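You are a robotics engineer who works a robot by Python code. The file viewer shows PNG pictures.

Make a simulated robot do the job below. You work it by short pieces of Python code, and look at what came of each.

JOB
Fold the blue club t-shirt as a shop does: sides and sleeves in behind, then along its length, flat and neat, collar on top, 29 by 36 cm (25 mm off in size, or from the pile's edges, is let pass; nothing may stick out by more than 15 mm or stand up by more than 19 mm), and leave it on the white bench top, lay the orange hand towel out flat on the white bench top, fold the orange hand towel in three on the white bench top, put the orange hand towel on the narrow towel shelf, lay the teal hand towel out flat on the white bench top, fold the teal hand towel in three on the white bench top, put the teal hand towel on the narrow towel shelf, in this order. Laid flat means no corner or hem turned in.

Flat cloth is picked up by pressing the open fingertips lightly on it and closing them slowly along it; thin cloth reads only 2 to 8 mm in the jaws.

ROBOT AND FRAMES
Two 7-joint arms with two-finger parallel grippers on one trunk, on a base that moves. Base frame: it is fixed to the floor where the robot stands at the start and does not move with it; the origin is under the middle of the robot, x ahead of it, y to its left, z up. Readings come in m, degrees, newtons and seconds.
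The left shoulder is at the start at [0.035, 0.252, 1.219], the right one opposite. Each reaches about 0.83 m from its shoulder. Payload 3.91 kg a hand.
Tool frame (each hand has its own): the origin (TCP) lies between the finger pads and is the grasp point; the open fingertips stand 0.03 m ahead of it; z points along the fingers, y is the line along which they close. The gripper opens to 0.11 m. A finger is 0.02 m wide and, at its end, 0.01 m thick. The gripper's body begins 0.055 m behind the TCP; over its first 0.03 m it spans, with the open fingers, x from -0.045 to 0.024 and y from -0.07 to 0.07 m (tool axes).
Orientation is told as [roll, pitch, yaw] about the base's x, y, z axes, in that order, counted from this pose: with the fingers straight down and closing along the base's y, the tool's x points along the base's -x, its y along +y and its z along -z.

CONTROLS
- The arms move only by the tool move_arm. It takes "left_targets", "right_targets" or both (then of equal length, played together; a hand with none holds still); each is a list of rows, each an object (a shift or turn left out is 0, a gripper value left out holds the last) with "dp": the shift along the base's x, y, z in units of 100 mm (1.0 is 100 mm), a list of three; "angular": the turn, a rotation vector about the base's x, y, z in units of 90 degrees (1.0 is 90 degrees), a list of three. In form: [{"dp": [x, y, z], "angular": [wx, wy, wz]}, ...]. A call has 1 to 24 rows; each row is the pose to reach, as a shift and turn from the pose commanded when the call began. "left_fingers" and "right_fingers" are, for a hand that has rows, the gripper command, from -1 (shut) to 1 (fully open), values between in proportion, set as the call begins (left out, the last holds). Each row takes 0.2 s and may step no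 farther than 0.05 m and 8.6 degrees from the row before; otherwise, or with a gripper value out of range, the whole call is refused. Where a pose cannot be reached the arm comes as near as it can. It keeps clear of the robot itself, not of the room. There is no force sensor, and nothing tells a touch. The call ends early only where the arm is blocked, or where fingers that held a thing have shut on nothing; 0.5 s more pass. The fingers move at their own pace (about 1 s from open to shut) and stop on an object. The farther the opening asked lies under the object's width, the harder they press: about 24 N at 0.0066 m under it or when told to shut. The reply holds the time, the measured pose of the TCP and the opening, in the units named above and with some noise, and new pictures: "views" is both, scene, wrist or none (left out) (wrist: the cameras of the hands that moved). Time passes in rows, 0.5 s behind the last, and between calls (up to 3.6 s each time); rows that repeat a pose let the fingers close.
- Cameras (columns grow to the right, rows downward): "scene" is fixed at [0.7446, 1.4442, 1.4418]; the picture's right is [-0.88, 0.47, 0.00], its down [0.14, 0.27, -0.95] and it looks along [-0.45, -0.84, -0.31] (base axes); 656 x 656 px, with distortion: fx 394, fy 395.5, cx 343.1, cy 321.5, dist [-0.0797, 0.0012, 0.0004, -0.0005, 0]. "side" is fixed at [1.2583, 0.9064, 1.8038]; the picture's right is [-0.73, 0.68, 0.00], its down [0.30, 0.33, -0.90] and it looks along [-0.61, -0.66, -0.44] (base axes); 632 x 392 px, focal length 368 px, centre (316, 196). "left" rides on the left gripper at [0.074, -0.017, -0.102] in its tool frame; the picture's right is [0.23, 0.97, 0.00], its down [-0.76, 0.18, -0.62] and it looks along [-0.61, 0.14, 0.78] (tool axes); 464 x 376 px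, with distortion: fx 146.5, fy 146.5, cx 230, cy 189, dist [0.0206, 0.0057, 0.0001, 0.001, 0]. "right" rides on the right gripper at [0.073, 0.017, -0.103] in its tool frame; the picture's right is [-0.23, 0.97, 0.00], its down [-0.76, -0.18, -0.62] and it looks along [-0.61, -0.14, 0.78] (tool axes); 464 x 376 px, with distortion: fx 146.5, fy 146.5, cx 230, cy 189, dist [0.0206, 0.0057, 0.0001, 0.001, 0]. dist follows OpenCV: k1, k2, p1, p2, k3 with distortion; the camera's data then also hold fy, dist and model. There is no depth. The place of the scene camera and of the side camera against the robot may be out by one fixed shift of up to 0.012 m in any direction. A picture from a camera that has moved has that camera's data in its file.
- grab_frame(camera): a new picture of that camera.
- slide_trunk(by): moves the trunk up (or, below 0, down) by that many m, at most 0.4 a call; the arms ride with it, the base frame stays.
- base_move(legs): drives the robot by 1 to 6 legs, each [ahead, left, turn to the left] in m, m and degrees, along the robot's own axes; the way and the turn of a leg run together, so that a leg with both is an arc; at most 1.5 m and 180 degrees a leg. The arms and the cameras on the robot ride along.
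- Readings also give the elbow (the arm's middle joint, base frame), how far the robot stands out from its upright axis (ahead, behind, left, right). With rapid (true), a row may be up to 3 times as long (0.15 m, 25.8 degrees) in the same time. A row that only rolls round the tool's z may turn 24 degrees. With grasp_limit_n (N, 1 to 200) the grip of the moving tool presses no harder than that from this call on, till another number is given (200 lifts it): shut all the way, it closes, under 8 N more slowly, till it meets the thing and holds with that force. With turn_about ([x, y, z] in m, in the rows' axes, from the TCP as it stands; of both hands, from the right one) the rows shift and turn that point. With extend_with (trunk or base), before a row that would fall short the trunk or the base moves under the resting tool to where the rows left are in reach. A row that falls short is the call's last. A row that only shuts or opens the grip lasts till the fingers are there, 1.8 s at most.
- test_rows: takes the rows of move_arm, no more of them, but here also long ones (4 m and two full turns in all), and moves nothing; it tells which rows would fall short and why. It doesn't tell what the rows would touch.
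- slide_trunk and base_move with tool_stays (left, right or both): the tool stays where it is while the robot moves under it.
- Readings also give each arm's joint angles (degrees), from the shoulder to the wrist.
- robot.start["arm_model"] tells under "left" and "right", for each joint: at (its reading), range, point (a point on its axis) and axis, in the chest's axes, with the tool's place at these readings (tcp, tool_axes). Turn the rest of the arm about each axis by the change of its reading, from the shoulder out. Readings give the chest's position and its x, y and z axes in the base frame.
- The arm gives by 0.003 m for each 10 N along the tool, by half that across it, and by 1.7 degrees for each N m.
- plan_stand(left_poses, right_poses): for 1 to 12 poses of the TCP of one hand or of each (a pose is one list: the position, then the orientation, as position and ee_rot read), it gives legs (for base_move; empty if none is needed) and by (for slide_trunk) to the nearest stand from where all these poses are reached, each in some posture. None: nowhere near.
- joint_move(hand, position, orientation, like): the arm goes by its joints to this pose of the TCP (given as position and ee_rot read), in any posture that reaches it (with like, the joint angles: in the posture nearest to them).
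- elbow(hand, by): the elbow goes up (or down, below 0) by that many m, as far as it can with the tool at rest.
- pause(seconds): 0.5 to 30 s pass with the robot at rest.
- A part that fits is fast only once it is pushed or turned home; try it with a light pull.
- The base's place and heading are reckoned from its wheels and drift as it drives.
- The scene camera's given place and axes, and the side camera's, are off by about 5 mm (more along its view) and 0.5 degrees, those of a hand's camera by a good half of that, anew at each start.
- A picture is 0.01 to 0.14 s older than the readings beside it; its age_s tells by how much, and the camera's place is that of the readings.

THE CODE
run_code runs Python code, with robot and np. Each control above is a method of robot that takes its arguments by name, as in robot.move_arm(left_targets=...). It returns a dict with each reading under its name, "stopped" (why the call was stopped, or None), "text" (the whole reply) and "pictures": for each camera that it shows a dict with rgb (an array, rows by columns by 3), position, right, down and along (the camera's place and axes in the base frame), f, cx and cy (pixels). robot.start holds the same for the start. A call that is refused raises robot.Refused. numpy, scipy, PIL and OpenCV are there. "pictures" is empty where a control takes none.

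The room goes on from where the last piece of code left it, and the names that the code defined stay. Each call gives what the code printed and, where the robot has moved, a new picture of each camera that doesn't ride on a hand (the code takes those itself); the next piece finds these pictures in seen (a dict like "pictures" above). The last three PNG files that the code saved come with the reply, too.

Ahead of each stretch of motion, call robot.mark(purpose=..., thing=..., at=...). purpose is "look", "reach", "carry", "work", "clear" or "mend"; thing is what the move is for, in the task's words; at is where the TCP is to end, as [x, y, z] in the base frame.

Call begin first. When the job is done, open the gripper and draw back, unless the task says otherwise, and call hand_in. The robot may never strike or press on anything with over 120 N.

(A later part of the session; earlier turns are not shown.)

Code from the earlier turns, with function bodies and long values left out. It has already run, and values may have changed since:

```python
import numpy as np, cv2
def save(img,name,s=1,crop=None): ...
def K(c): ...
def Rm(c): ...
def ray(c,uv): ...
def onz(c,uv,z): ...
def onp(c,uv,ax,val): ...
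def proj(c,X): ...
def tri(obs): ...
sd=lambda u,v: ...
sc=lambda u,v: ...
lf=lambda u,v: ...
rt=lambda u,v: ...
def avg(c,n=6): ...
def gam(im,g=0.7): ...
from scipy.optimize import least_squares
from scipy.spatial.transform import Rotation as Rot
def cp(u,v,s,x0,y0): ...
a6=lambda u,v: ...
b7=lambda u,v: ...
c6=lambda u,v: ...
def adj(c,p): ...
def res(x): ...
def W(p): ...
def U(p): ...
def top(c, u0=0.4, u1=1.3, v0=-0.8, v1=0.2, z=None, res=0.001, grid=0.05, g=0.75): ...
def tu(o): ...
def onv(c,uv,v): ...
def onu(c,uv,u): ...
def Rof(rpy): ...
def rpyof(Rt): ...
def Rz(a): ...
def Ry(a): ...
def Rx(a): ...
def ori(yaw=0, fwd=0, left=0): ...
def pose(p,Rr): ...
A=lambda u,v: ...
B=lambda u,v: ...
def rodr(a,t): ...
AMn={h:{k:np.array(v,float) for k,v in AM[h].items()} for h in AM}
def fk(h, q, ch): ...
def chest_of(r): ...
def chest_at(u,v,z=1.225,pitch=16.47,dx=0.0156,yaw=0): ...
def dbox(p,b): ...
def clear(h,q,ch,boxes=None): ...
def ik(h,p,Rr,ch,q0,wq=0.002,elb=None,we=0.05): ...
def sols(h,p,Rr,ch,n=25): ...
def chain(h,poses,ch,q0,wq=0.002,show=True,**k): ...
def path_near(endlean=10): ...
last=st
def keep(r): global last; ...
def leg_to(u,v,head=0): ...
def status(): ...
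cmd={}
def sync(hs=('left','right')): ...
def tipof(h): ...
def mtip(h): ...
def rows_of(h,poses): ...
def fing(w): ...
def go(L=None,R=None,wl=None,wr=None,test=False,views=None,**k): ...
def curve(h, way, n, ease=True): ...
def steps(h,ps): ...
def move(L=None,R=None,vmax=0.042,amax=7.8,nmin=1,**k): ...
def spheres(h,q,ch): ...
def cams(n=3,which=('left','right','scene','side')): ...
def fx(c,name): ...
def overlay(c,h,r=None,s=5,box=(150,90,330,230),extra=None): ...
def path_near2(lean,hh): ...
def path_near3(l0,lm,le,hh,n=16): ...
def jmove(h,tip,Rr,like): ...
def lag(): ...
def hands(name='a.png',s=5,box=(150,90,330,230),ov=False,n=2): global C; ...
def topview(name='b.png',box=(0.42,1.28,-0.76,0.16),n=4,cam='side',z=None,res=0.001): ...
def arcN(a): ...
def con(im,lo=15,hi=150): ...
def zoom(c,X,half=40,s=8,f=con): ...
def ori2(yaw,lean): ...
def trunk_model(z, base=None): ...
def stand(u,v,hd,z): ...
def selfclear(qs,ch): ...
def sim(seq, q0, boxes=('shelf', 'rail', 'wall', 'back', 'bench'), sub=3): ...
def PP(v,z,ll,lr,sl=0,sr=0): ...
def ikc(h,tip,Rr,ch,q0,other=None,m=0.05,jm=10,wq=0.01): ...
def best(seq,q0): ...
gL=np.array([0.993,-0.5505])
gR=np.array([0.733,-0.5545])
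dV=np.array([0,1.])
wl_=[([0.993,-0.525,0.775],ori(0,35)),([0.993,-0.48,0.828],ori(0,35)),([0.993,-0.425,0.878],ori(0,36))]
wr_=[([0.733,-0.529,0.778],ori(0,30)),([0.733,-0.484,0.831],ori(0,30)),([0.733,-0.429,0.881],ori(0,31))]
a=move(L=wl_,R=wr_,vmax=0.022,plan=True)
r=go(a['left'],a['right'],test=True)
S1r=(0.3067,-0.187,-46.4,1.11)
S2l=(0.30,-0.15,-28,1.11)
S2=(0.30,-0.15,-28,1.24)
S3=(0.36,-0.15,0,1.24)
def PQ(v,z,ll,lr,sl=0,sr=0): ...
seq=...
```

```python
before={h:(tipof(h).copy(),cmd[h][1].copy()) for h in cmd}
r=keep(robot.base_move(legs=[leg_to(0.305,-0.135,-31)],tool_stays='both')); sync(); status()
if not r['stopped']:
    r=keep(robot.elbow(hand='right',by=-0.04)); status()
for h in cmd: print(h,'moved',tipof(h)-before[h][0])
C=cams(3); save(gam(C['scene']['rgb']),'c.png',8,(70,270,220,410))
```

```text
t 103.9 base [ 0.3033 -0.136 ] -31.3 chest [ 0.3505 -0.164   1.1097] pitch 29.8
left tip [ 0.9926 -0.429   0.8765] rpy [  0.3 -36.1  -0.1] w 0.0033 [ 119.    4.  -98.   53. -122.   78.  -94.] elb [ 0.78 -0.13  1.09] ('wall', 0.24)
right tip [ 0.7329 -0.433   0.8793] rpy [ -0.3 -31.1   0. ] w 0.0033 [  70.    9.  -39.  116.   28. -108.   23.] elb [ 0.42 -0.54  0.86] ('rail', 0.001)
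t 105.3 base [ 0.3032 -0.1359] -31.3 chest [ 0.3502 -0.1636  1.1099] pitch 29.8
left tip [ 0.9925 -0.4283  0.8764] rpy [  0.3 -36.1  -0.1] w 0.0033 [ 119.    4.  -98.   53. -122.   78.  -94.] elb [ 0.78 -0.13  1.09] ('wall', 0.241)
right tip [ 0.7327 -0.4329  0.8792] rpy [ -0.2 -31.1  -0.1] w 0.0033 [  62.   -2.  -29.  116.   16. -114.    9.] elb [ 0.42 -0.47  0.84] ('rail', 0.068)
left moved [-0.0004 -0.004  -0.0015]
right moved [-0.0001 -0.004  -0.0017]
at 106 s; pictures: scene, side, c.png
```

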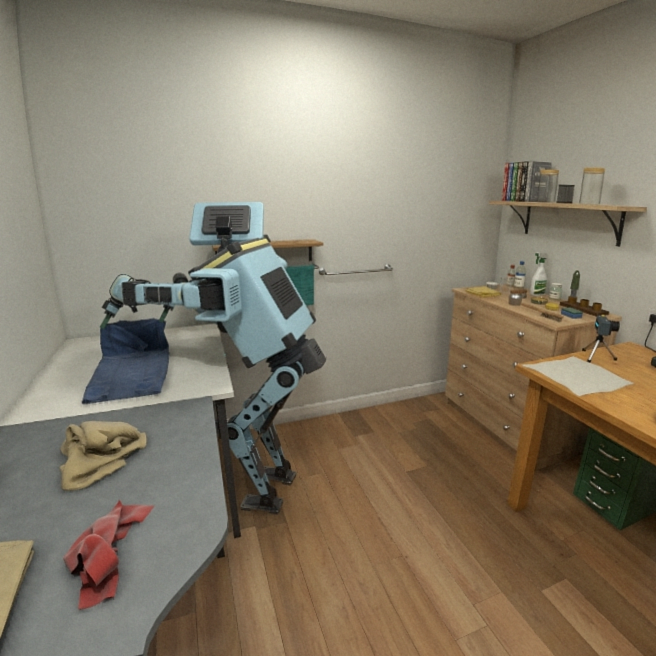

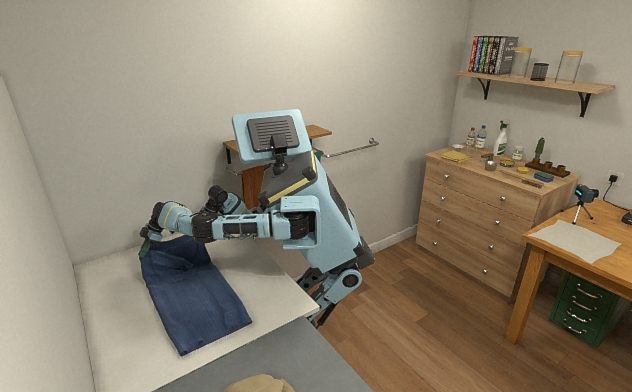

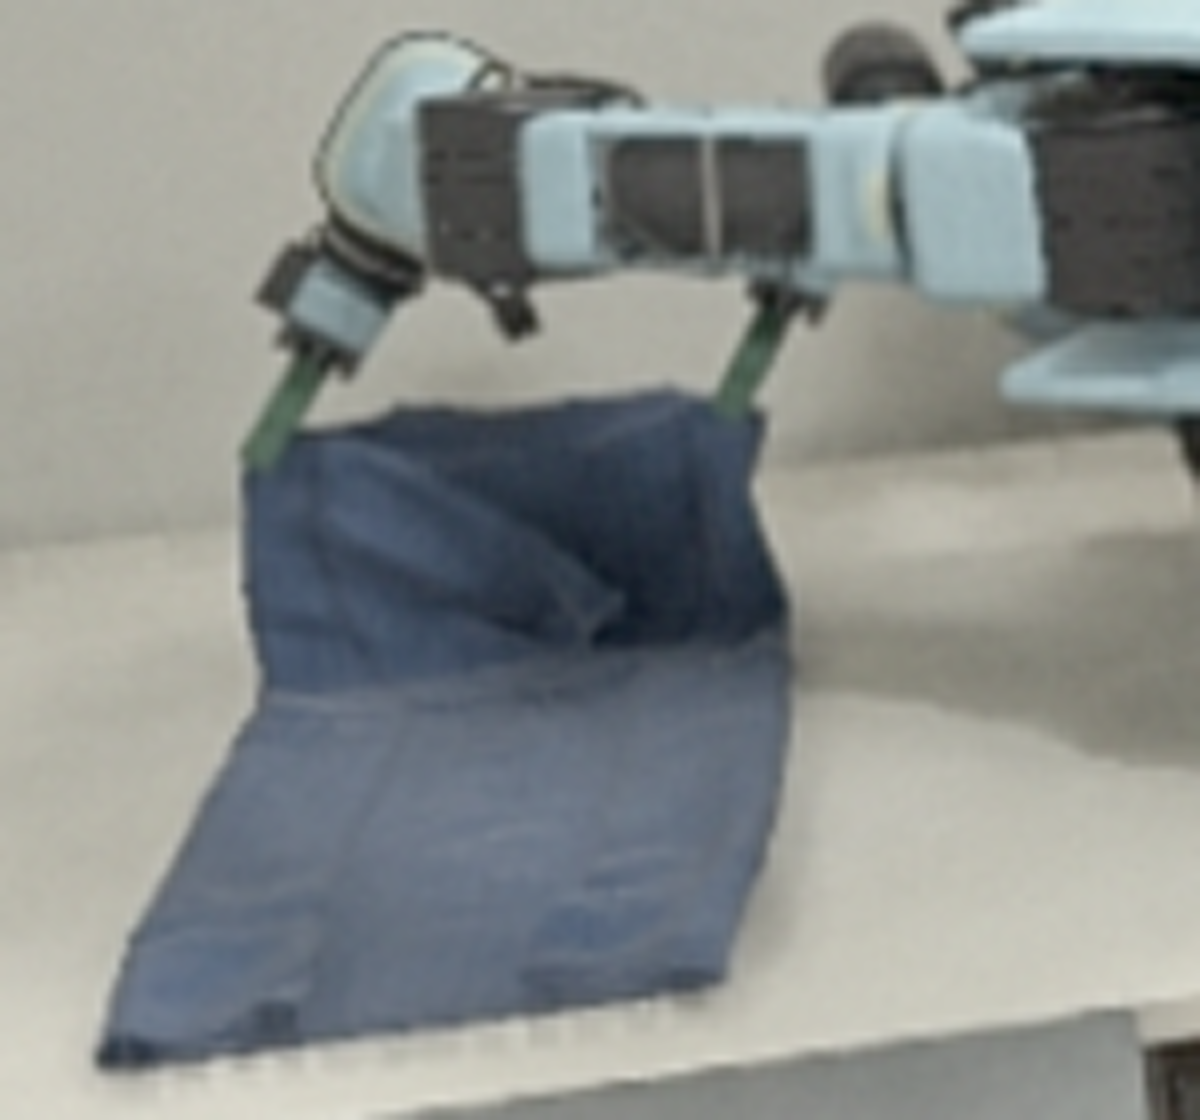

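```python
r=keep(robot.slide_trunk(by=0.075,tool_stays='both')); status(); lag()
wl_=[([0.993,-0.36,0.94],ori(0,38)),([0.993,-0.30,0.985],ori(0,40)),([0.993,-0.265,0.982],ori(0,40))]
wr_=[([0.733,-0.364,0.943],ori(0,33)),([0.733,-0.304,0.988],ori(0,35)),([0.733,-0.269,0.985],ori(0,35))]
a=move(L=wl_,R=wr_,vmax=0.03,plan=True)
qr=chain('right',a['right'][1::2],chest_of(last),last['right_joint angles']); ql=chain('left',a['left'][1::2],chest_of(last),last['left_joint angles'])
print(selfclear({'left':ql[-1],'right':qr[-1]},chest_of(last)))
r=go(a['left'],a['right'],test=True)
```

```text
t 107.8 base [ 0.3032 -0.1359] -31.3 chest [ 0.3327 -0.1531  1.1879] pitch 22.2
left tip [ 0.9923 -0.4284  0.8756] rpy [  0.2 -36.1  -0.1] w 0.0033 [ 103.   -3. -101.   35. -123.   68.  -98.] elb [ 0.73 -0.16  1.12] ('wall', 0.24)
right tip [ 0.7329 -0.4323  0.8786] rpy [ -0.3 -31.1  -0.1] w 0.0033 [ 49.   2. -32. 109.  14. -99.   8.] elb [ 0.37 -0.46  0.89] ('rail', 0.073)
l cmd [ 0.9926 -0.429   0.8765] meas [ 0.9923 -0.4284  0.8756] w 0.0033 | r cmd [ 0.7329 -0.433   0.8793] meas [ 0.7329 -0.4323  0.8786] w 0.0033
r [ 0.733 -0.406  0.906] [  50.   -1.  -34.  112.   13. -103.   10.] 0.0 0.0 [ 0.38 -0.45  0.9 ] ('shelf', 0.085)
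r [ 0.733 -0.368  0.94 ] [  53.   -5.  -37.  114.   10. -108.   14.] 0.0 0.0 [ 0.4  -0.43  0.91] ('shelf', 0.085)
r [ 0.733 -0.327  0.979] [  57.   -9.  -41.  115.   10. -113.   20.] 0.0 0.0 [ 0.43 -0.42  0.93] ('shelf', 0.085)
r [ 0.733 -0.286  0.988] [  62.  -10.  -49.  114.   12. -113.   30.] 0.0 0.0 [ 0.45 -0.43  0.94] ('shelf', 0.085)
l [ 0.993 -0.402  0.903] [ 107.    6. -102.   51. -124.   72.  -93.] 0.0 0.0 [ 0.76 -0.12  1.14] ('wall', 0.267)
l [ 0.993 -0.364  0.937] [ 111.   15. -102.   67. -125.   77.  -89.] 0.0 0.0 [ 0.79 -0.07  1.17] ('back', 0.278)
l [ 0.993 -0.323  0.976] [ 115.   23. -101.   79. -125.   81.  -87.] 0.0 0.0 [ 0.8  -0.02  1.19] ('back', 0.28)
l [ 0.993 -0.282  0.985] [ 117.   31. -102.   88. -126.   82.  -86.] 0.0 0.0 [0.81 0.02 1.2 ] ('back', 0.281)
{'lchest': 0.118, 'lhead': 0.141, 'rchest': 0.02, 'rhead': 0.056, 'arms': 0.088}
every row is in reach
at 109 s; pictures: scene, side
```

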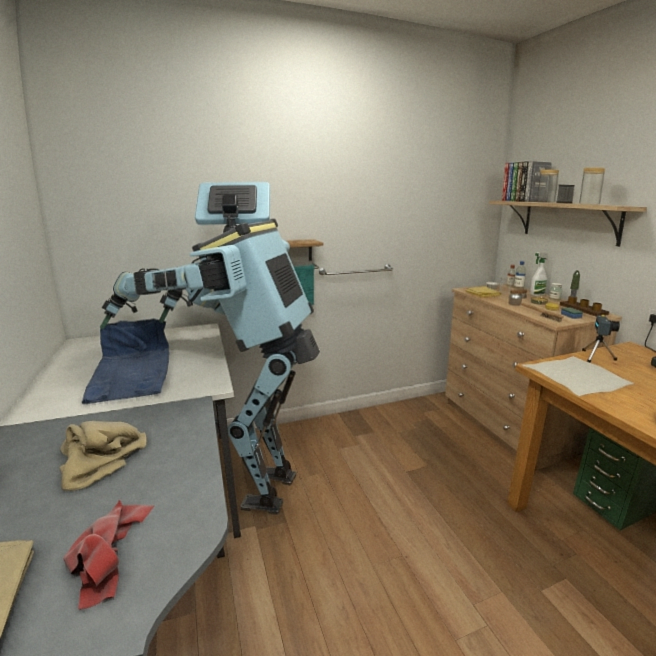

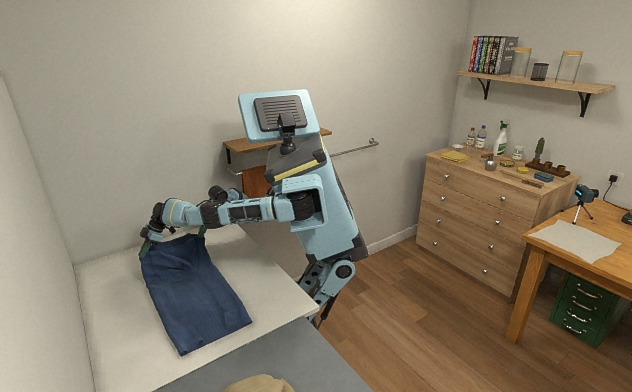

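```python
def gpath(vend):
    ks=[(-0.36,0.94,38,33),(-0.305,0.984,40,35),(-0.265,0.982,40,35),(-0.21,0.937,39,35),(-0.16,0.892,38,35),(-0.12,0.855,37,35),(-0.08,0.82,36,35)]
    ks=[k for k in ks if k[0]<=vend+1e-6]
    return [([0.993,v,z],ori(0,a)) for v,z,a,b in ks],[([0.733,v-0.004,z+0.003],ori(0,b)) for v,z,a,b in ks]
for ve in(-0.16,-0.12,-0.08):
    a=move(L=gpath(ve)[0],R=gpath(ve)[1],vmax=0.036,plan=True); print(ve,len(a['left'])); r=go(a['left'],a['right'],test=True)
a=move(L=gpath(-0.12)[0],R=gpath(-0.12)[1],vmax=0.036,plan=True)
q={h:last[h+'_joint angles'] for h in cmd}; ch=chest_of(last)
for i in range(1,len(a['left']),2):
    q['right'],e,ea,eb=ikc('right',*a['right'][i],ch,q['right'],m=0.03,jm=4,wq=0.03); print(a['right'][i][0],q['right'].round(),round(e,3),eb.round(2),clear('right',q['right'],ch,['shelf','rail']),selfclear({'right':q['right']},ch))
```

```text
-0.16 13
every row is in reach
-0.12 14
every row is in reach
-0.08 16
right hand would fall short: row 15, 16 (row 15: the arm would meet the robot's body; short by 0.013 m and 0.0 degrees; no clear posture reaches the last pose from here; it does with the base 0.071 m ahead and 0.071 to the left; it does with the tool turned by [12.0, -2.0, 9.0] degrees about the base axes; with extend_with the robot looks for a place from which the rows are in reach)
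[ 0.733  -0.4021  0.9091] [  51.   -1.  -34.  112.   13. -103.   11.] 0.0 [ 0.38 -0.45  0.9 ] {'shelf': 0.085, 'rail': 0.086} {'rchest': 0.03, 'rhead': 0.153}
[ 0.733  -0.3597  0.9469] [  56.   -3.  -40.  114.   14. -108.   19.] 0.0 [ 0.41 -0.45  0.92] {'shelf': 0.085, 'rail': 0.087} {'rchest': 0.029, 'rhead': 0.109}
[ 0.733  -0.3087  0.987 ] [  64.   -5.  -49.  115.   18. -111.   32.] 0.0 [ 0.45 -0.46  0.95] {'shelf': 0.085, 'rail': 0.08} {'rchest': 0.034, 'rhead': 0.062}
[ 0.733  -0.246   0.9729] [  68.   -8.  -60.  111.   18. -109.   43.] 0.0 [ 0.46 -0.44  0.96] {'shelf': 0.085, 'rail': 0.095} {'rchest': 0.029, 'rhead': 0.061}
[ 0.733  -0.1974  0.9254] [  71.   -9.  -72.  106.   19. -101.   54.] 0.0 [ 0.47 -0.44  0.97] {'shelf': 0.085, 'rail': 0.099} {'rchest': 0.028, 'rhead': 0.105}
[ 0.733  -0.1554  0.8871] [ 76. -11. -84.  99.  23. -94.  66.] 0.0 [ 0.49 -0.43  0.99] {'shelf': 0.085, 'rail': 0.111} {'rchest': 0.026, 'rhead': 0.143}
[ 0.733 -0.124  0.858] [ 81. -16. -93.  93.  27. -87.  75.] 0.0 [ 0.51 -0.42  1.02] {'shelf': 0.085, 'rail': 0.131} {'rchest': 0.021, 'rhead': 0.14}
at 109 s; pictures: scene, side
```

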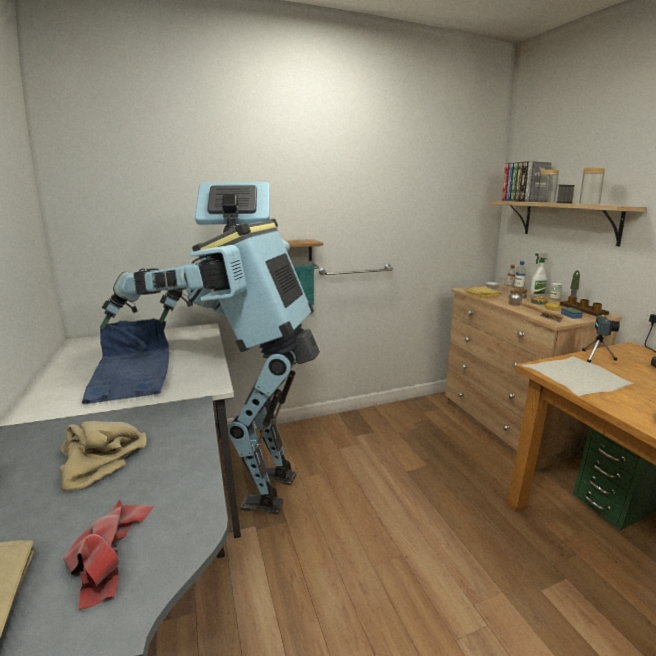

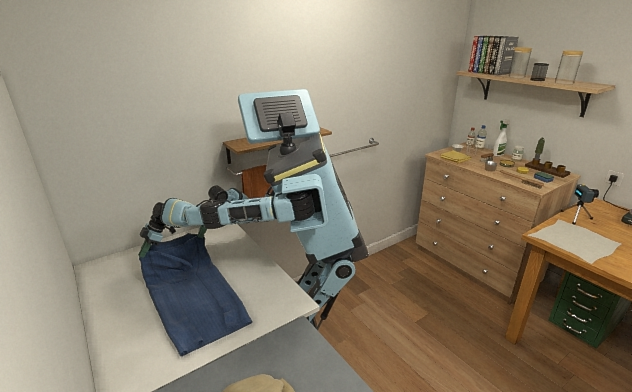

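```python
ks=[(-0.36,0.942,38,33),(-0.305,0.988,40,35),(-0.265,0.99,40,35),(-0.21,0.947,39,35),(-0.16,0.90,38,35),(-0.125,0.868,37,35)]
a=move(L=[([0.993,v,z],ori(0,a_)) for v,z,a_,b in ks],R=[([0.733,v-0.004,z+0.003],ori(0,b)) for v,z,a_,b in ks],vmax=0.034,plan=True)
r=go(a['left'],a['right'],test=True)
if 'every row' in r['text']:
    go(a['left'],a['right']); status()
    hands('a.png',2,(0,0,464,376)); C=cams(3); save(gam(C['side']['rgb']),'b.png',6,(110,170,290,370)); save(gam(C['scene']['rgb']),'c.png',8,(70,270,220,410))
```

```text
every row is in reach
STOPPED stopped in row 1 (right hand): the arm was blocked; the commanded pose is now the measured one
clock: 110.5
left_position: [0.9072, -0.5568, 0.9015]
left_ee_rot: [0.2, -36.3, -7.8]
left_grip_width: 0.0033
left_joint angles: [103.5, -3.2, -101.4, 35.3, -123.2, 67.7, -98.0]
left_elbow: [0.7051, -0.256, 1.124]
right_position: [0.6499, -0.519, 0.8998]
right_ee_rot: [0.5, -30.5, -7.8]
right_grip_width: 0.0033
right_joint angles: [74.8, 24.8, -66.6, 109.2, 39.6, -81.6, 40.7]
right_elbow: [0.291, -0.6552, 0.9989]
left joints allow a turn about the tool's z of: [70.0, -280.0]
right joints allow a turn about the tool's z of: [180.0, -270.0]
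trunk travel left (down, up): [-0.439, 0.076]
robot x, y, heading: [0.282, -0.1757, -39.1]
stands out: [0.75, 0.28, 0.31, 0.44]
chest position: [0.3083, -0.1968, 1.1874]
chest axes: [[0.719, -0.5834, -0.3777], [0.6302, 0.7765, 0.0003], [0.2931, -0.2383, 0.9259]]
stopped in row 1 (right hand): the arm was blocked; the commanded pose is now the measured one
t 110.5 base [ 0.3032 -0.1358] -31.3 chest [ 0.3322 -0.1531  1.1874] pitch 22.2
left tip [ 0.9921 -0.4284  0.8773] rpy [  0.2 -36.3   0. ] w 0.0033 [ 104.   -3. -101.   35. -123.   68.  -98.] elb [ 0.73 -0.16  1.12] ('wall', 0.24)
right tip [ 0.7295 -0.4257  0.874 ] rpy [  0.5 -30.5   0. ] w 0.0033 [ 75.  25. -67. 109.  40. -82.  41.] elb [ 0.38 -0.61  1.  ] ('rail', -0.071)
at 114 s; pictures: scene, side, a.png, b.png, c.png
```

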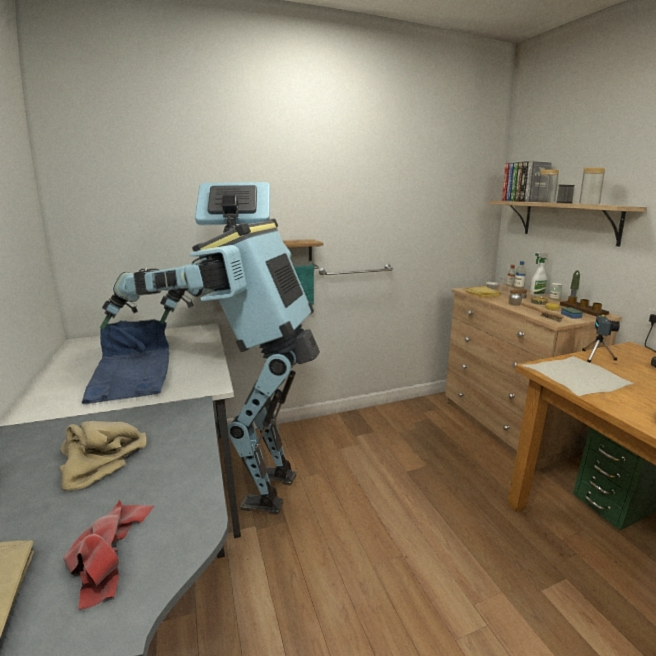

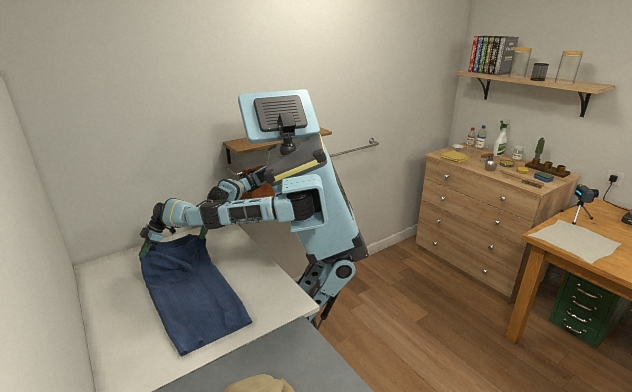

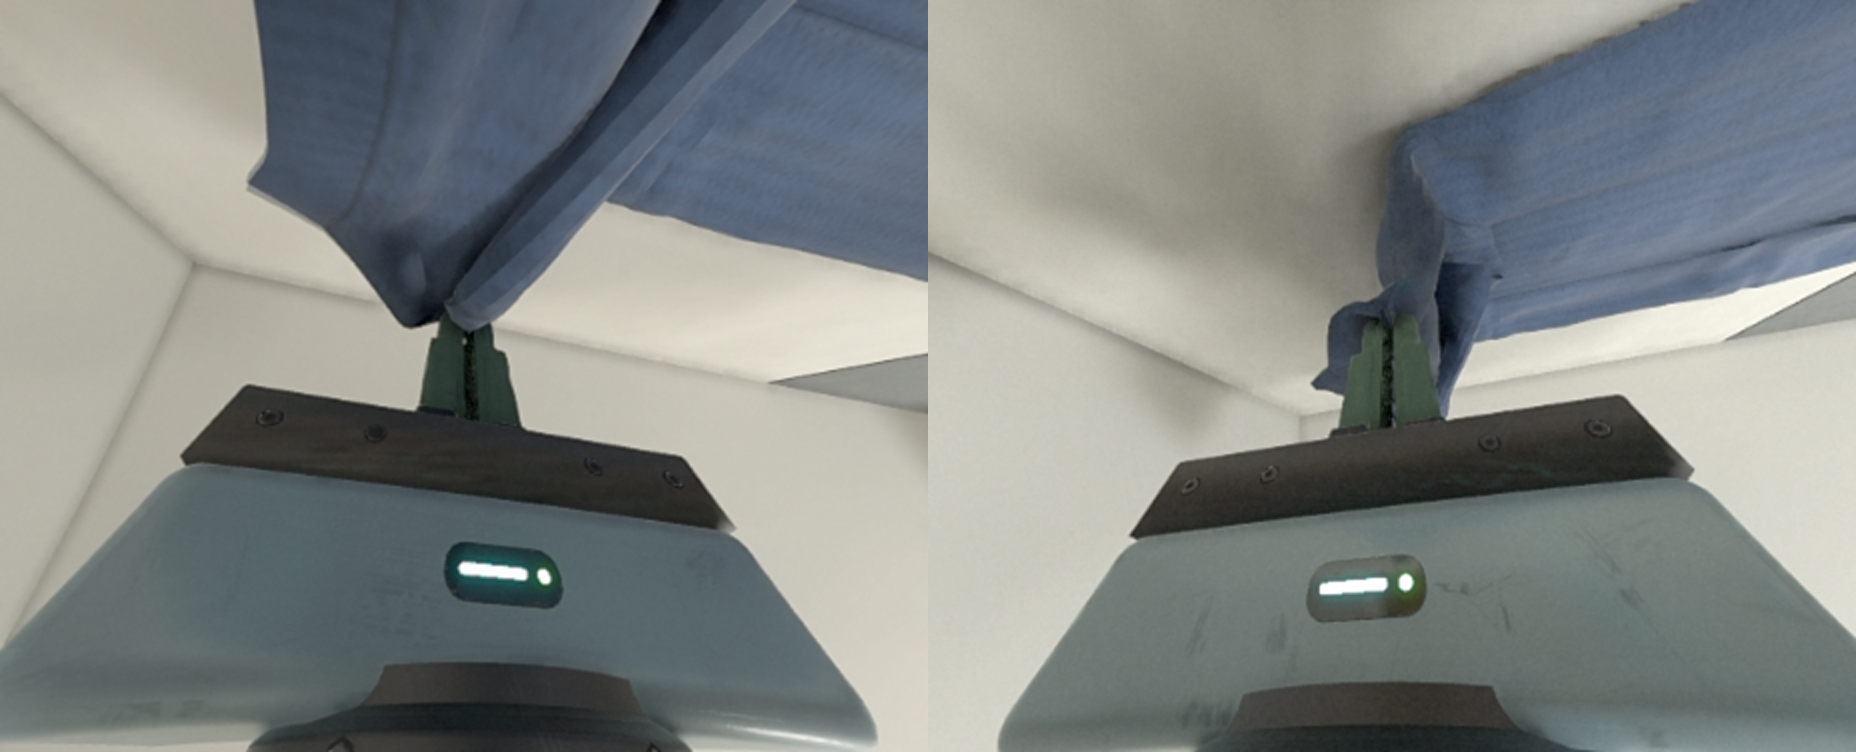

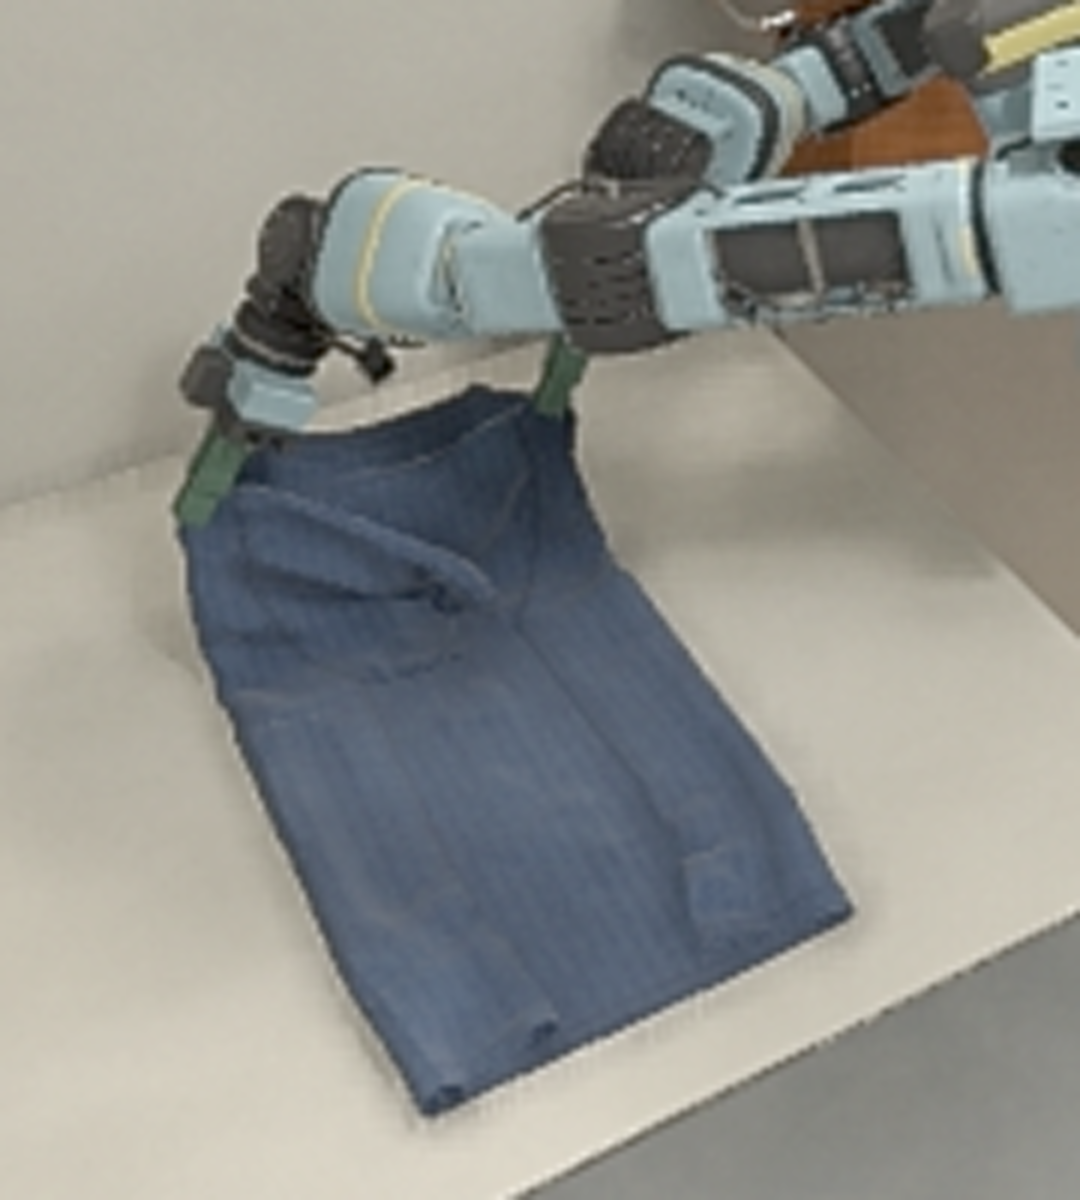

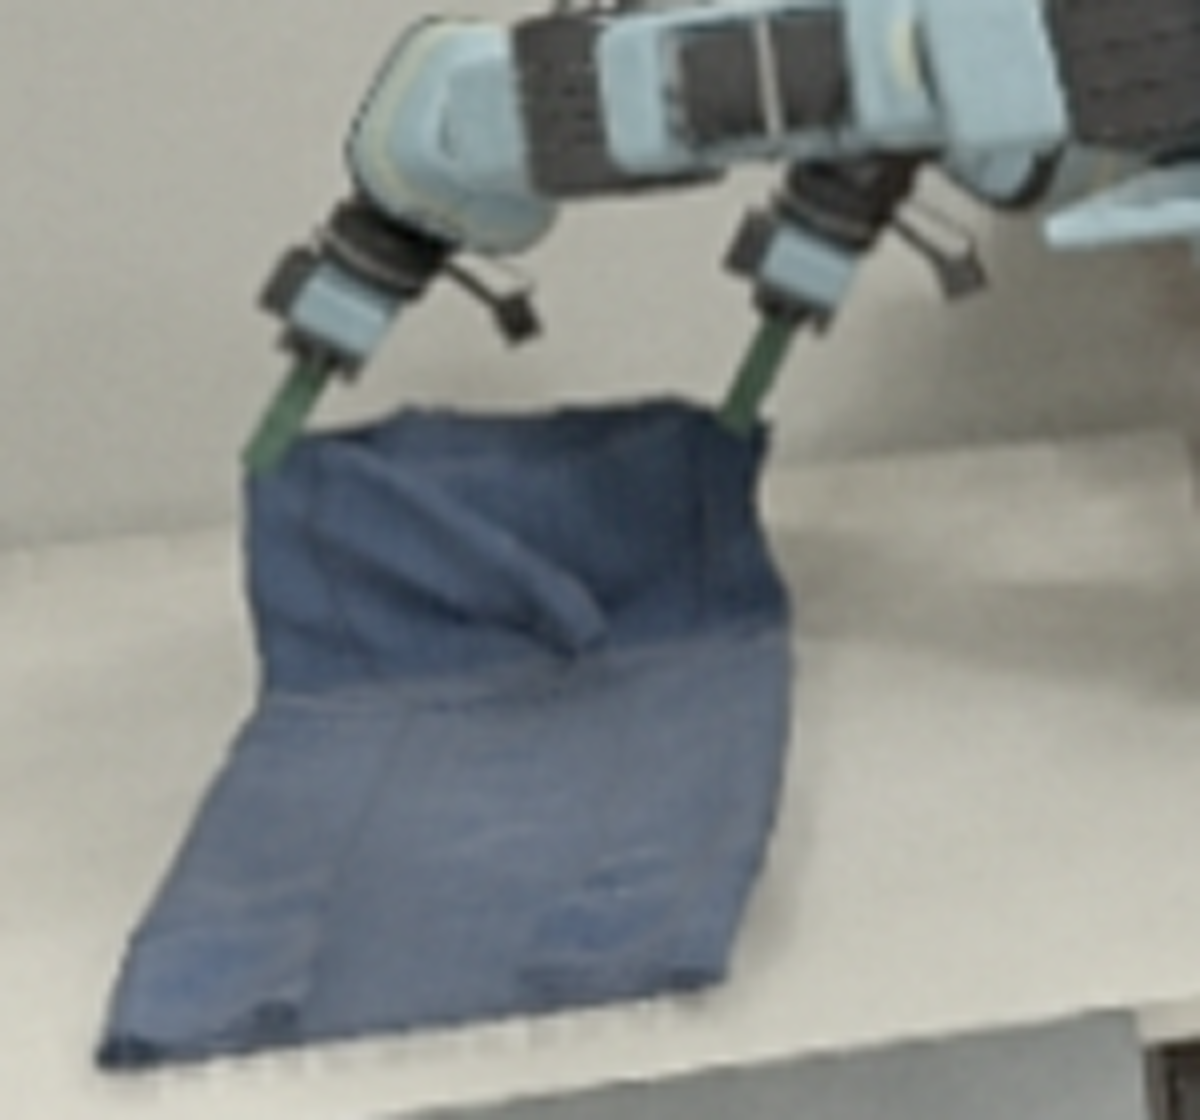

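```python
robot.mark(purpose='mend',thing='right elbow at the towel rail',at=list(W([0.733,-0.43,0.905])))
r=keep(robot.elbow(hand='right',by=-0.095)); status()
C=cams(3); save(gam(C['side']['rgb']),'b.png',6,(200,110,340,250))
S2l=(0.3032,-0.1358,-31.3,1.187); S2=(0.3032,-0.1358,-31.3,1.245); S3=(0.35,-0.145,-3,1.245)
seq=[(S2l,(tipof('left'),cmd['left'][1]),(tipof('right'),cmd['right'][1])),(S2l,*PQ(-0.365,0.937,38,37)),(S2,*PQ(-0.365,0.937,38,37)),(S2,*PQ(-0.305,0.988,40,38)),(S2,*PQ(-0.265,0.99,40,38)),(S2,*PQ(-0.21,0.947,39,36)),((0.33,-0.14,-17,1.245),*PQ(-0.21,0.947,39,36)),(S3,*PQ(-0.21,0.947,39,36)),(S3,*PQ(-0.12,0.865,37,32)),(S3,*PQ(-0.03,0.78,35,28))]
q=sim(seq,{h:last[h+'_joint angles'] for h in cmd})
```

```text
t 115.0 base [ 0.3032 -0.1359] -31.3 chest [ 0.333  -0.1535  1.1867] pitch 22.3
left tip [ 0.992  -0.4283  0.8741] rpy [  0.2 -36.1  -0.1] w 0.0033 [ 103.   -3. -102.   36. -123.   68.  -98.] elb [ 0.73 -0.16  1.12] ('wall', 0.241)
right tip [ 0.7304 -0.4271  0.8728] rpy [  0.4 -30.5  -0.2] w 0.0033 [ 53.   9. -39. 109.  22. -96.  17.] elb [ 0.36 -0.51  0.91] ('rail', 0.032)
(0.3032, -0.1358, -31.3, 1.187) tight: {'rrail': 0.032}
     l [ 0.992 -0.428  0.877] [ 103.   -4. -101.   34. -123.   67.  -99.] err 0.000 0.0 [ 0.73 -0.16  1.12]
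     r [ 0.73  -0.426  0.874] [ 53.   9. -39. 109.  22. -96.  17.] err 0.000 0.0 [ 0.36 -0.51  0.91]
(0.3032, -0.1358, -31.3, 1.187) tight: {}
     l [ 0.993 -0.365  0.937] [ 111.   15. -102.   66. -125.   76.  -89.] err 0.000 0.0 [ 0.79 -0.07  1.17]
     r [ 0.733 -0.369  0.94 ] [  56.    3.  -43.  116.   16. -102.   23.] err 0.000 0.0 [ 0.39 -0.48  0.92]
(0.3032, -0.1358, -31.3, 1.245) tight: {}
     l [ 0.993 -0.365  0.937] [  96.    7. -105.   49. -124.   67.  -93.] err 0.000 0.0 [ 0.74 -0.09  1.19]
     r [ 0.733 -0.369  0.94 ] [ 45.   6. -46. 107.  17. -89.  22.] err 0.000 0.0 [ 0.35 -0.48  0.97]
(0.3032, -0.1358, -31.3, 1.245) tight: {'rchest': 0.021}
     l [ 0.993 -0.305  0.988] [ 102.   22. -106.   72. -127.   73.  -87.] err 0.000 0.0 [ 0.78 -0.02  1.23]
     r [ 0.733 -0.309  0.991] [ 48.  -2. -49. 110.  13. -98.  27.] err 0.000 0.0 [ 0.39 -0.44  0.98]
(0.3032, -0.1358, -31.3, 1.245) tight: {'rchest': 0.008}
     l [ 0.993 -0.265  0.99 ] [ 104.   29. -106.   81. -128.   73.  -85.] err 0.000 0.0 [0.78 0.03 1.24]
     r [ 0.733 -0.269  0.993] [ 48.  -6. -53. 108.   9. -99.  30.] err 0.000 0.0 [ 0.4  -0.42  0.99]
(0.3032, -0.1358, -31.3, 1.245) tight: {'rchest': -0.011}
     l [ 0.993 -0.21   0.947] [ 101.   37. -109.   87. -132.   70.  -83.] err 0.000 0.0 [0.79 0.07 1.22]
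     r [ 0.733 -0.214  0.95 ] [ 45. -11. -60. 101.   4. -95.  34.] err 0.000 0.0 [ 0.4  -0.39  0.98]
(0.33, -0.14, -17, 1.245) tight: {'rchest': -0.004}
     l [ 0.993 -0.21   0.947] [  99.   17. -107.   76. -130.   67.  -89.] err 0.000 0.0 [0.76 0.07 1.21]
     r [ 0.733 -0.214  0.95 ] [  39.   -0.  -55.  117.   -1. -105.   40.] err 0.000 0.0 [ 0.44 -0.41  0.95]
(0.35, -0.145, -3, 1.245) tight: {'rchest': 0.021}
     l [ 0.993 -0.21   0.947] [  97.   -2. -105.   62. -128.   63.  -98.] err 0.000 0.0 [0.71 0.05 1.2 ]
     r [ 0.733 -0.214  0.95 ] [  33.    8.  -51.  130.   -6. -112.   46.] err 0.000 0.0 [ 0.49 -0.43  0.94]
(0.35, -0.145, -3, 1.245) tight: {'rchest': 0.003}
     l [ 0.993 -0.12   0.865] [  91.   10. -110.   68. -134.   55.  -95.] err 0.000 0.0 [0.71 0.12 1.17]
     r [ 0.733 -0.124  0.868] [  31.   -1.  -59.  109.  -11. -102.   53.] err 0.000 0.0 [ 0.48 -0.37  0.93]
(0.35, -0.145, -3, 1.245) tight: {'rchest': -0.039}
     l [ 0.993 -0.03   0.78 ] [  84.   17. -113.   64. -137.   44.  -97.] err 0.000 0.0 [0.69 0.16 1.13]
     r [ 0.733 -0.034  0.783] [ 32. -13. -63.  81. -13. -88.  60.] err 0.000 0.0 [ 0.48 -0.3   0.94]
at 117 s; pictures: scene, side, b.png
```

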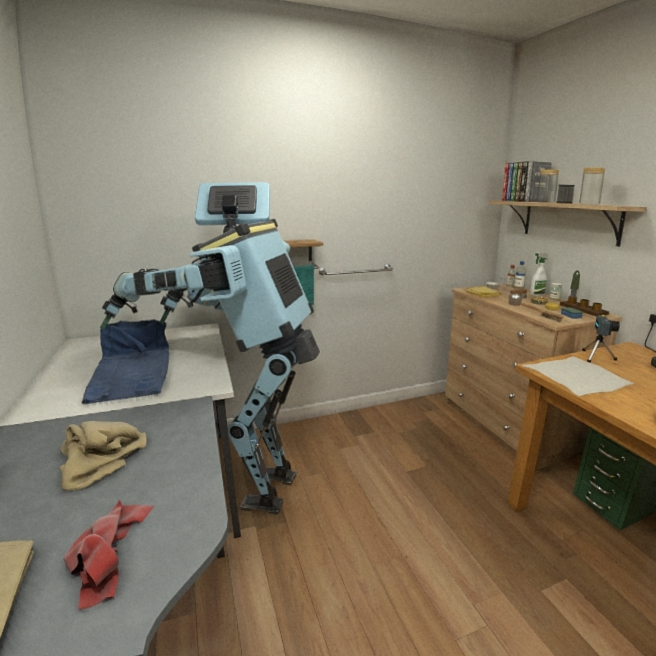

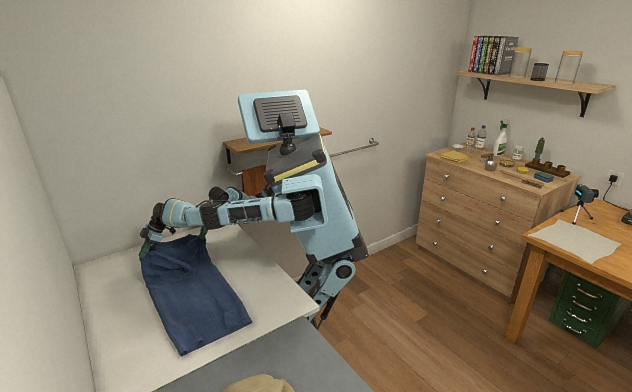

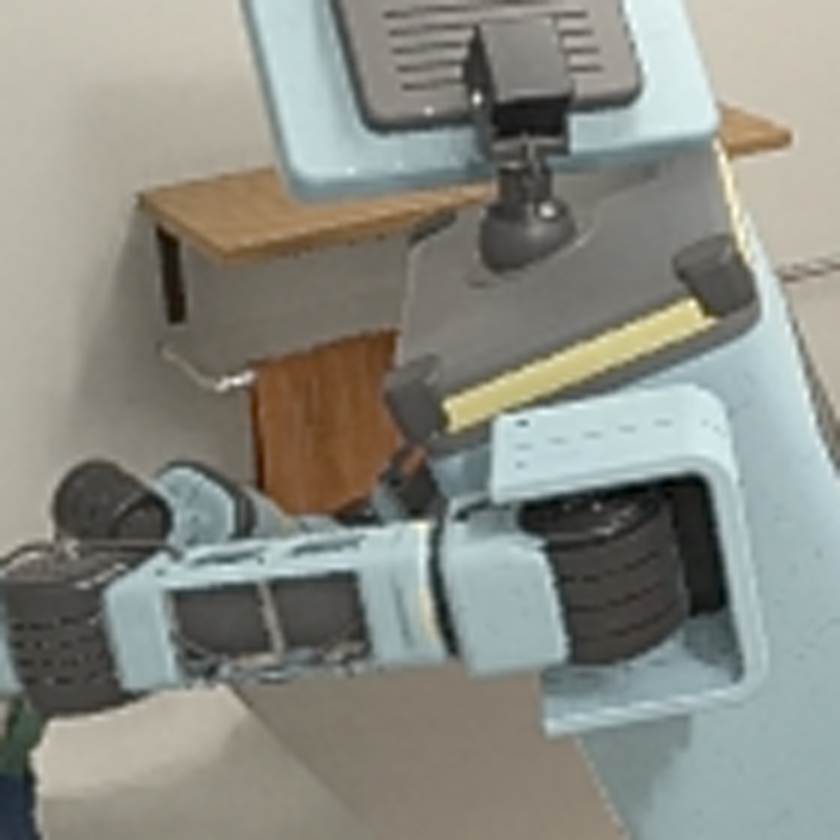

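```python
robot.mark(purpose='work',thing='blue club t-shirt, fold the collar end over',at=list(W([0.733,-0.01,0.80])))
pl,pr=PQ(-0.365,0.937,38,37)
move(L=[pl],R=[pr],vmax=0.03); status()
if not last['stopped']:
    r=keep(robot.slide_trunk(by=0.06,tool_stays='both')); status()
def swivel(h,pose_,ch,q0,zs):
    q=np.array(q0,float)
    for z in zs:
        lo,hi=AMn[h]['range'].T; p=np.array(pose_[0])-0.03*pose_[1][:,2]; qq=q.copy()
        def f(x):
            a,b,ps=fk(h,x,ch); return np.r_[(a-p)*10,Rot.from_matrix(b@pose_[1].T).as_rotvec()*2,(ps[3][2]-z)*1,np.radians(x-qq)*0.002]
        q=least_squares(f,np.clip(q,lo+1.1,hi-1.1),bounds=(lo+1,hi-1),x_scale=30.).x
        print('  ',q.round(),fk(h,q,ch)[2][3].round(2),clear(h,q,ch,['shelf','rail','wall']),selfclear({h:q},ch))
for v,z in((-0.305,0.988),(-0.25,0.98)):
    print(v); swivel('right',PQ(v,z,40,38)[1],chest_of(last),last['right_joint angles'],(0.99,1.03,1.08,1.14,1.2,1.28))
```

```text
t 118.2 base [ 0.3032 -0.1359] -31.3 chest [ 0.333  -0.1535  1.1866] pitch 22.3
left tip [ 0.9935 -0.3644  0.9344] rpy [  0.  -38.   -0.1] w 0.0033 [ 111.   15. -102.   67. -125.   76.  -88.] elb [ 0.79 -0.07  1.17] ('back', 0.277)
right tip [ 0.7339 -0.3698  0.9395] rpy [  0.1 -36.9  -0.1] w 0.0033 [  56.    3.  -43.  116.   16. -102.   23.] elb [ 0.39 -0.48  0.92] ('rail', 0.057)
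t 120.2 base [ 0.3032 -0.1359] -31.3 chest [ 0.3022 -0.1343  1.2498] pitch 11.0
left tip [ 0.9932 -0.3642  0.9325] rpy [  0.1 -37.8  -0.2] w 0.0033 [  93.    6. -106.   46. -124.   65.  -94.] elb [ 0.73 -0.1   1.19] ('back', 0.277)
right tip [ 0.7338 -0.3695  0.9386] rpy [  0.2 -36.7  -0.1] w 0.0033 [ 44.   6. -46. 106.  17. -88.  22.] elb [ 0.35 -0.48  0.98] ('rail', 0.062)
-0.305
   [ 48.  -1. -50. 109.  14. -97.  28.] [ 0.38 -0.45  0.99] {'shelf': 0.095, 'rail': 0.09, 'wall': 0.23} {'rchest': 0.023, 'rhead': 0.183}
   [ 58.   7. -61. 109.  24. -92.  41.] [ 0.4  -0.5   1.03] {'shelf': 0.056, 'rail': 0.035, 'wall': 0.175} {'rchest': 0.054, 'rhead': 0.183}
   [ 69.  12. -72. 109.  32. -86.  53.] [ 0.41 -0.54  1.08] {'shelf': 0.012, 'rail': -0.004, 'wall': 0.136} {'rchest': 0.074, 'rhead': 0.183}
   [ 82.  14. -85. 109.  39. -78.  64.] [ 0.43 -0.57  1.14] {'shelf': -0.04, 'rail': 0.011, 'wall': 0.112} {'rchest': 0.085, 'rhead': 0.172}
   [ 94.  14. -97. 109.  44. -70.  73.] [ 0.44 -0.57  1.2 ] {'shelf': -0.072, 'rail': 0.063, 'wall': 0.105} {'rchest': 0.086, 'rhead': 0.142}
   [ 109.   10. -112.  109.   49.  -58.   86.] [ 0.46 -0.56  1.28] {'shelf': 0.005, 'rail': 0.145, 'wall': 0.12} {'rchest': 0.072, 'rhead': 0.097}
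-0.25
   [ 47.  -6. -56. 106.   9. -97.  33.] [ 0.4  -0.42  0.99] {'shelf': 0.108, 'rail': 0.121, 'wall': 0.261} {'rchest': 0.006, 'rhead': 0.178}
   [ 59.   1. -67. 106.  20. -93.  47.] [ 0.42 -0.47  1.03] {'shelf': 0.074, 'rail': 0.067, 'wall': 0.207} {'rchest': 0.037, 'rhead': 0.178}
   [ 70.   4. -77. 106.  29. -88.  58.] [ 0.44 -0.51  1.08] {'shelf': 0.029, 'rail': 0.031, 'wall': 0.171} {'rchest': 0.056, 'rhead': 0.178}
   [ 82.   6. -88. 106.  37. -81.  70.] [ 0.46 -0.53  1.14] {'shelf': -0.034, 'rail': 0.036, 'wall': 0.15} {'rchest': 0.066, 'rhead': 0.159}
   [ 94.   5. -99. 106.  43. -73.  79.] [ 0.47 -0.53  1.2 ] {'shelf': -0.053, 'rail': 0.081, 'wall': 0.146} {'rchest': 0.066, 'rhead': 0.125}
   [ 109.    1. -113.  106.   49.  -61.   92.] [ 0.48 -0.51  1.28] {'shelf': 0.016, 'rail': 0.162, 'wall': 0.165} {'rchest': 0.05, 'rhead': 0.077}
at 121 s; pictures: scene, side
```

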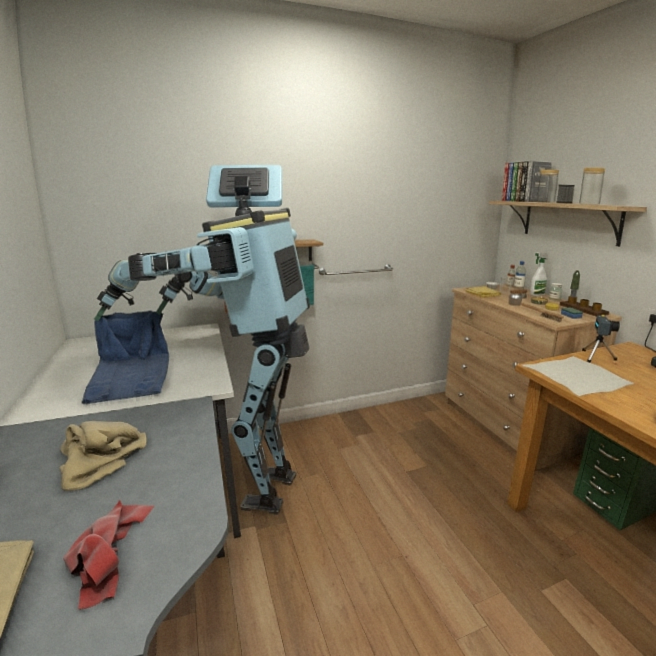

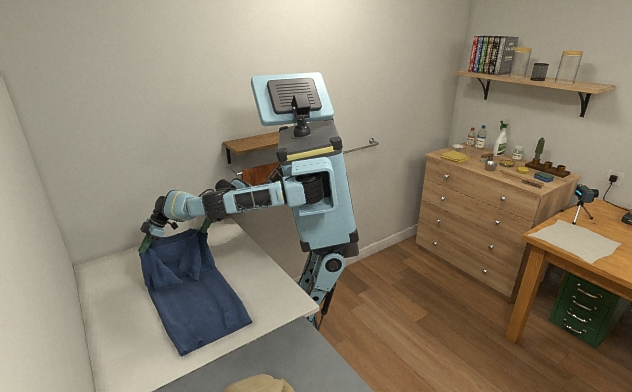

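```python
C=cams(5); save(np.hstack([gam(C['left']['rgb']),gam(C['right']['rgb'])]),'a.png',2); save(con(C['side']['rgb']),'b.png',9,(125,210,255,330)); save(con(C['scene']['rgb']),'c.png',11,(80,295,185,405))
```

```text
at 121 s; pictures: a.png, b.png, c.png
```

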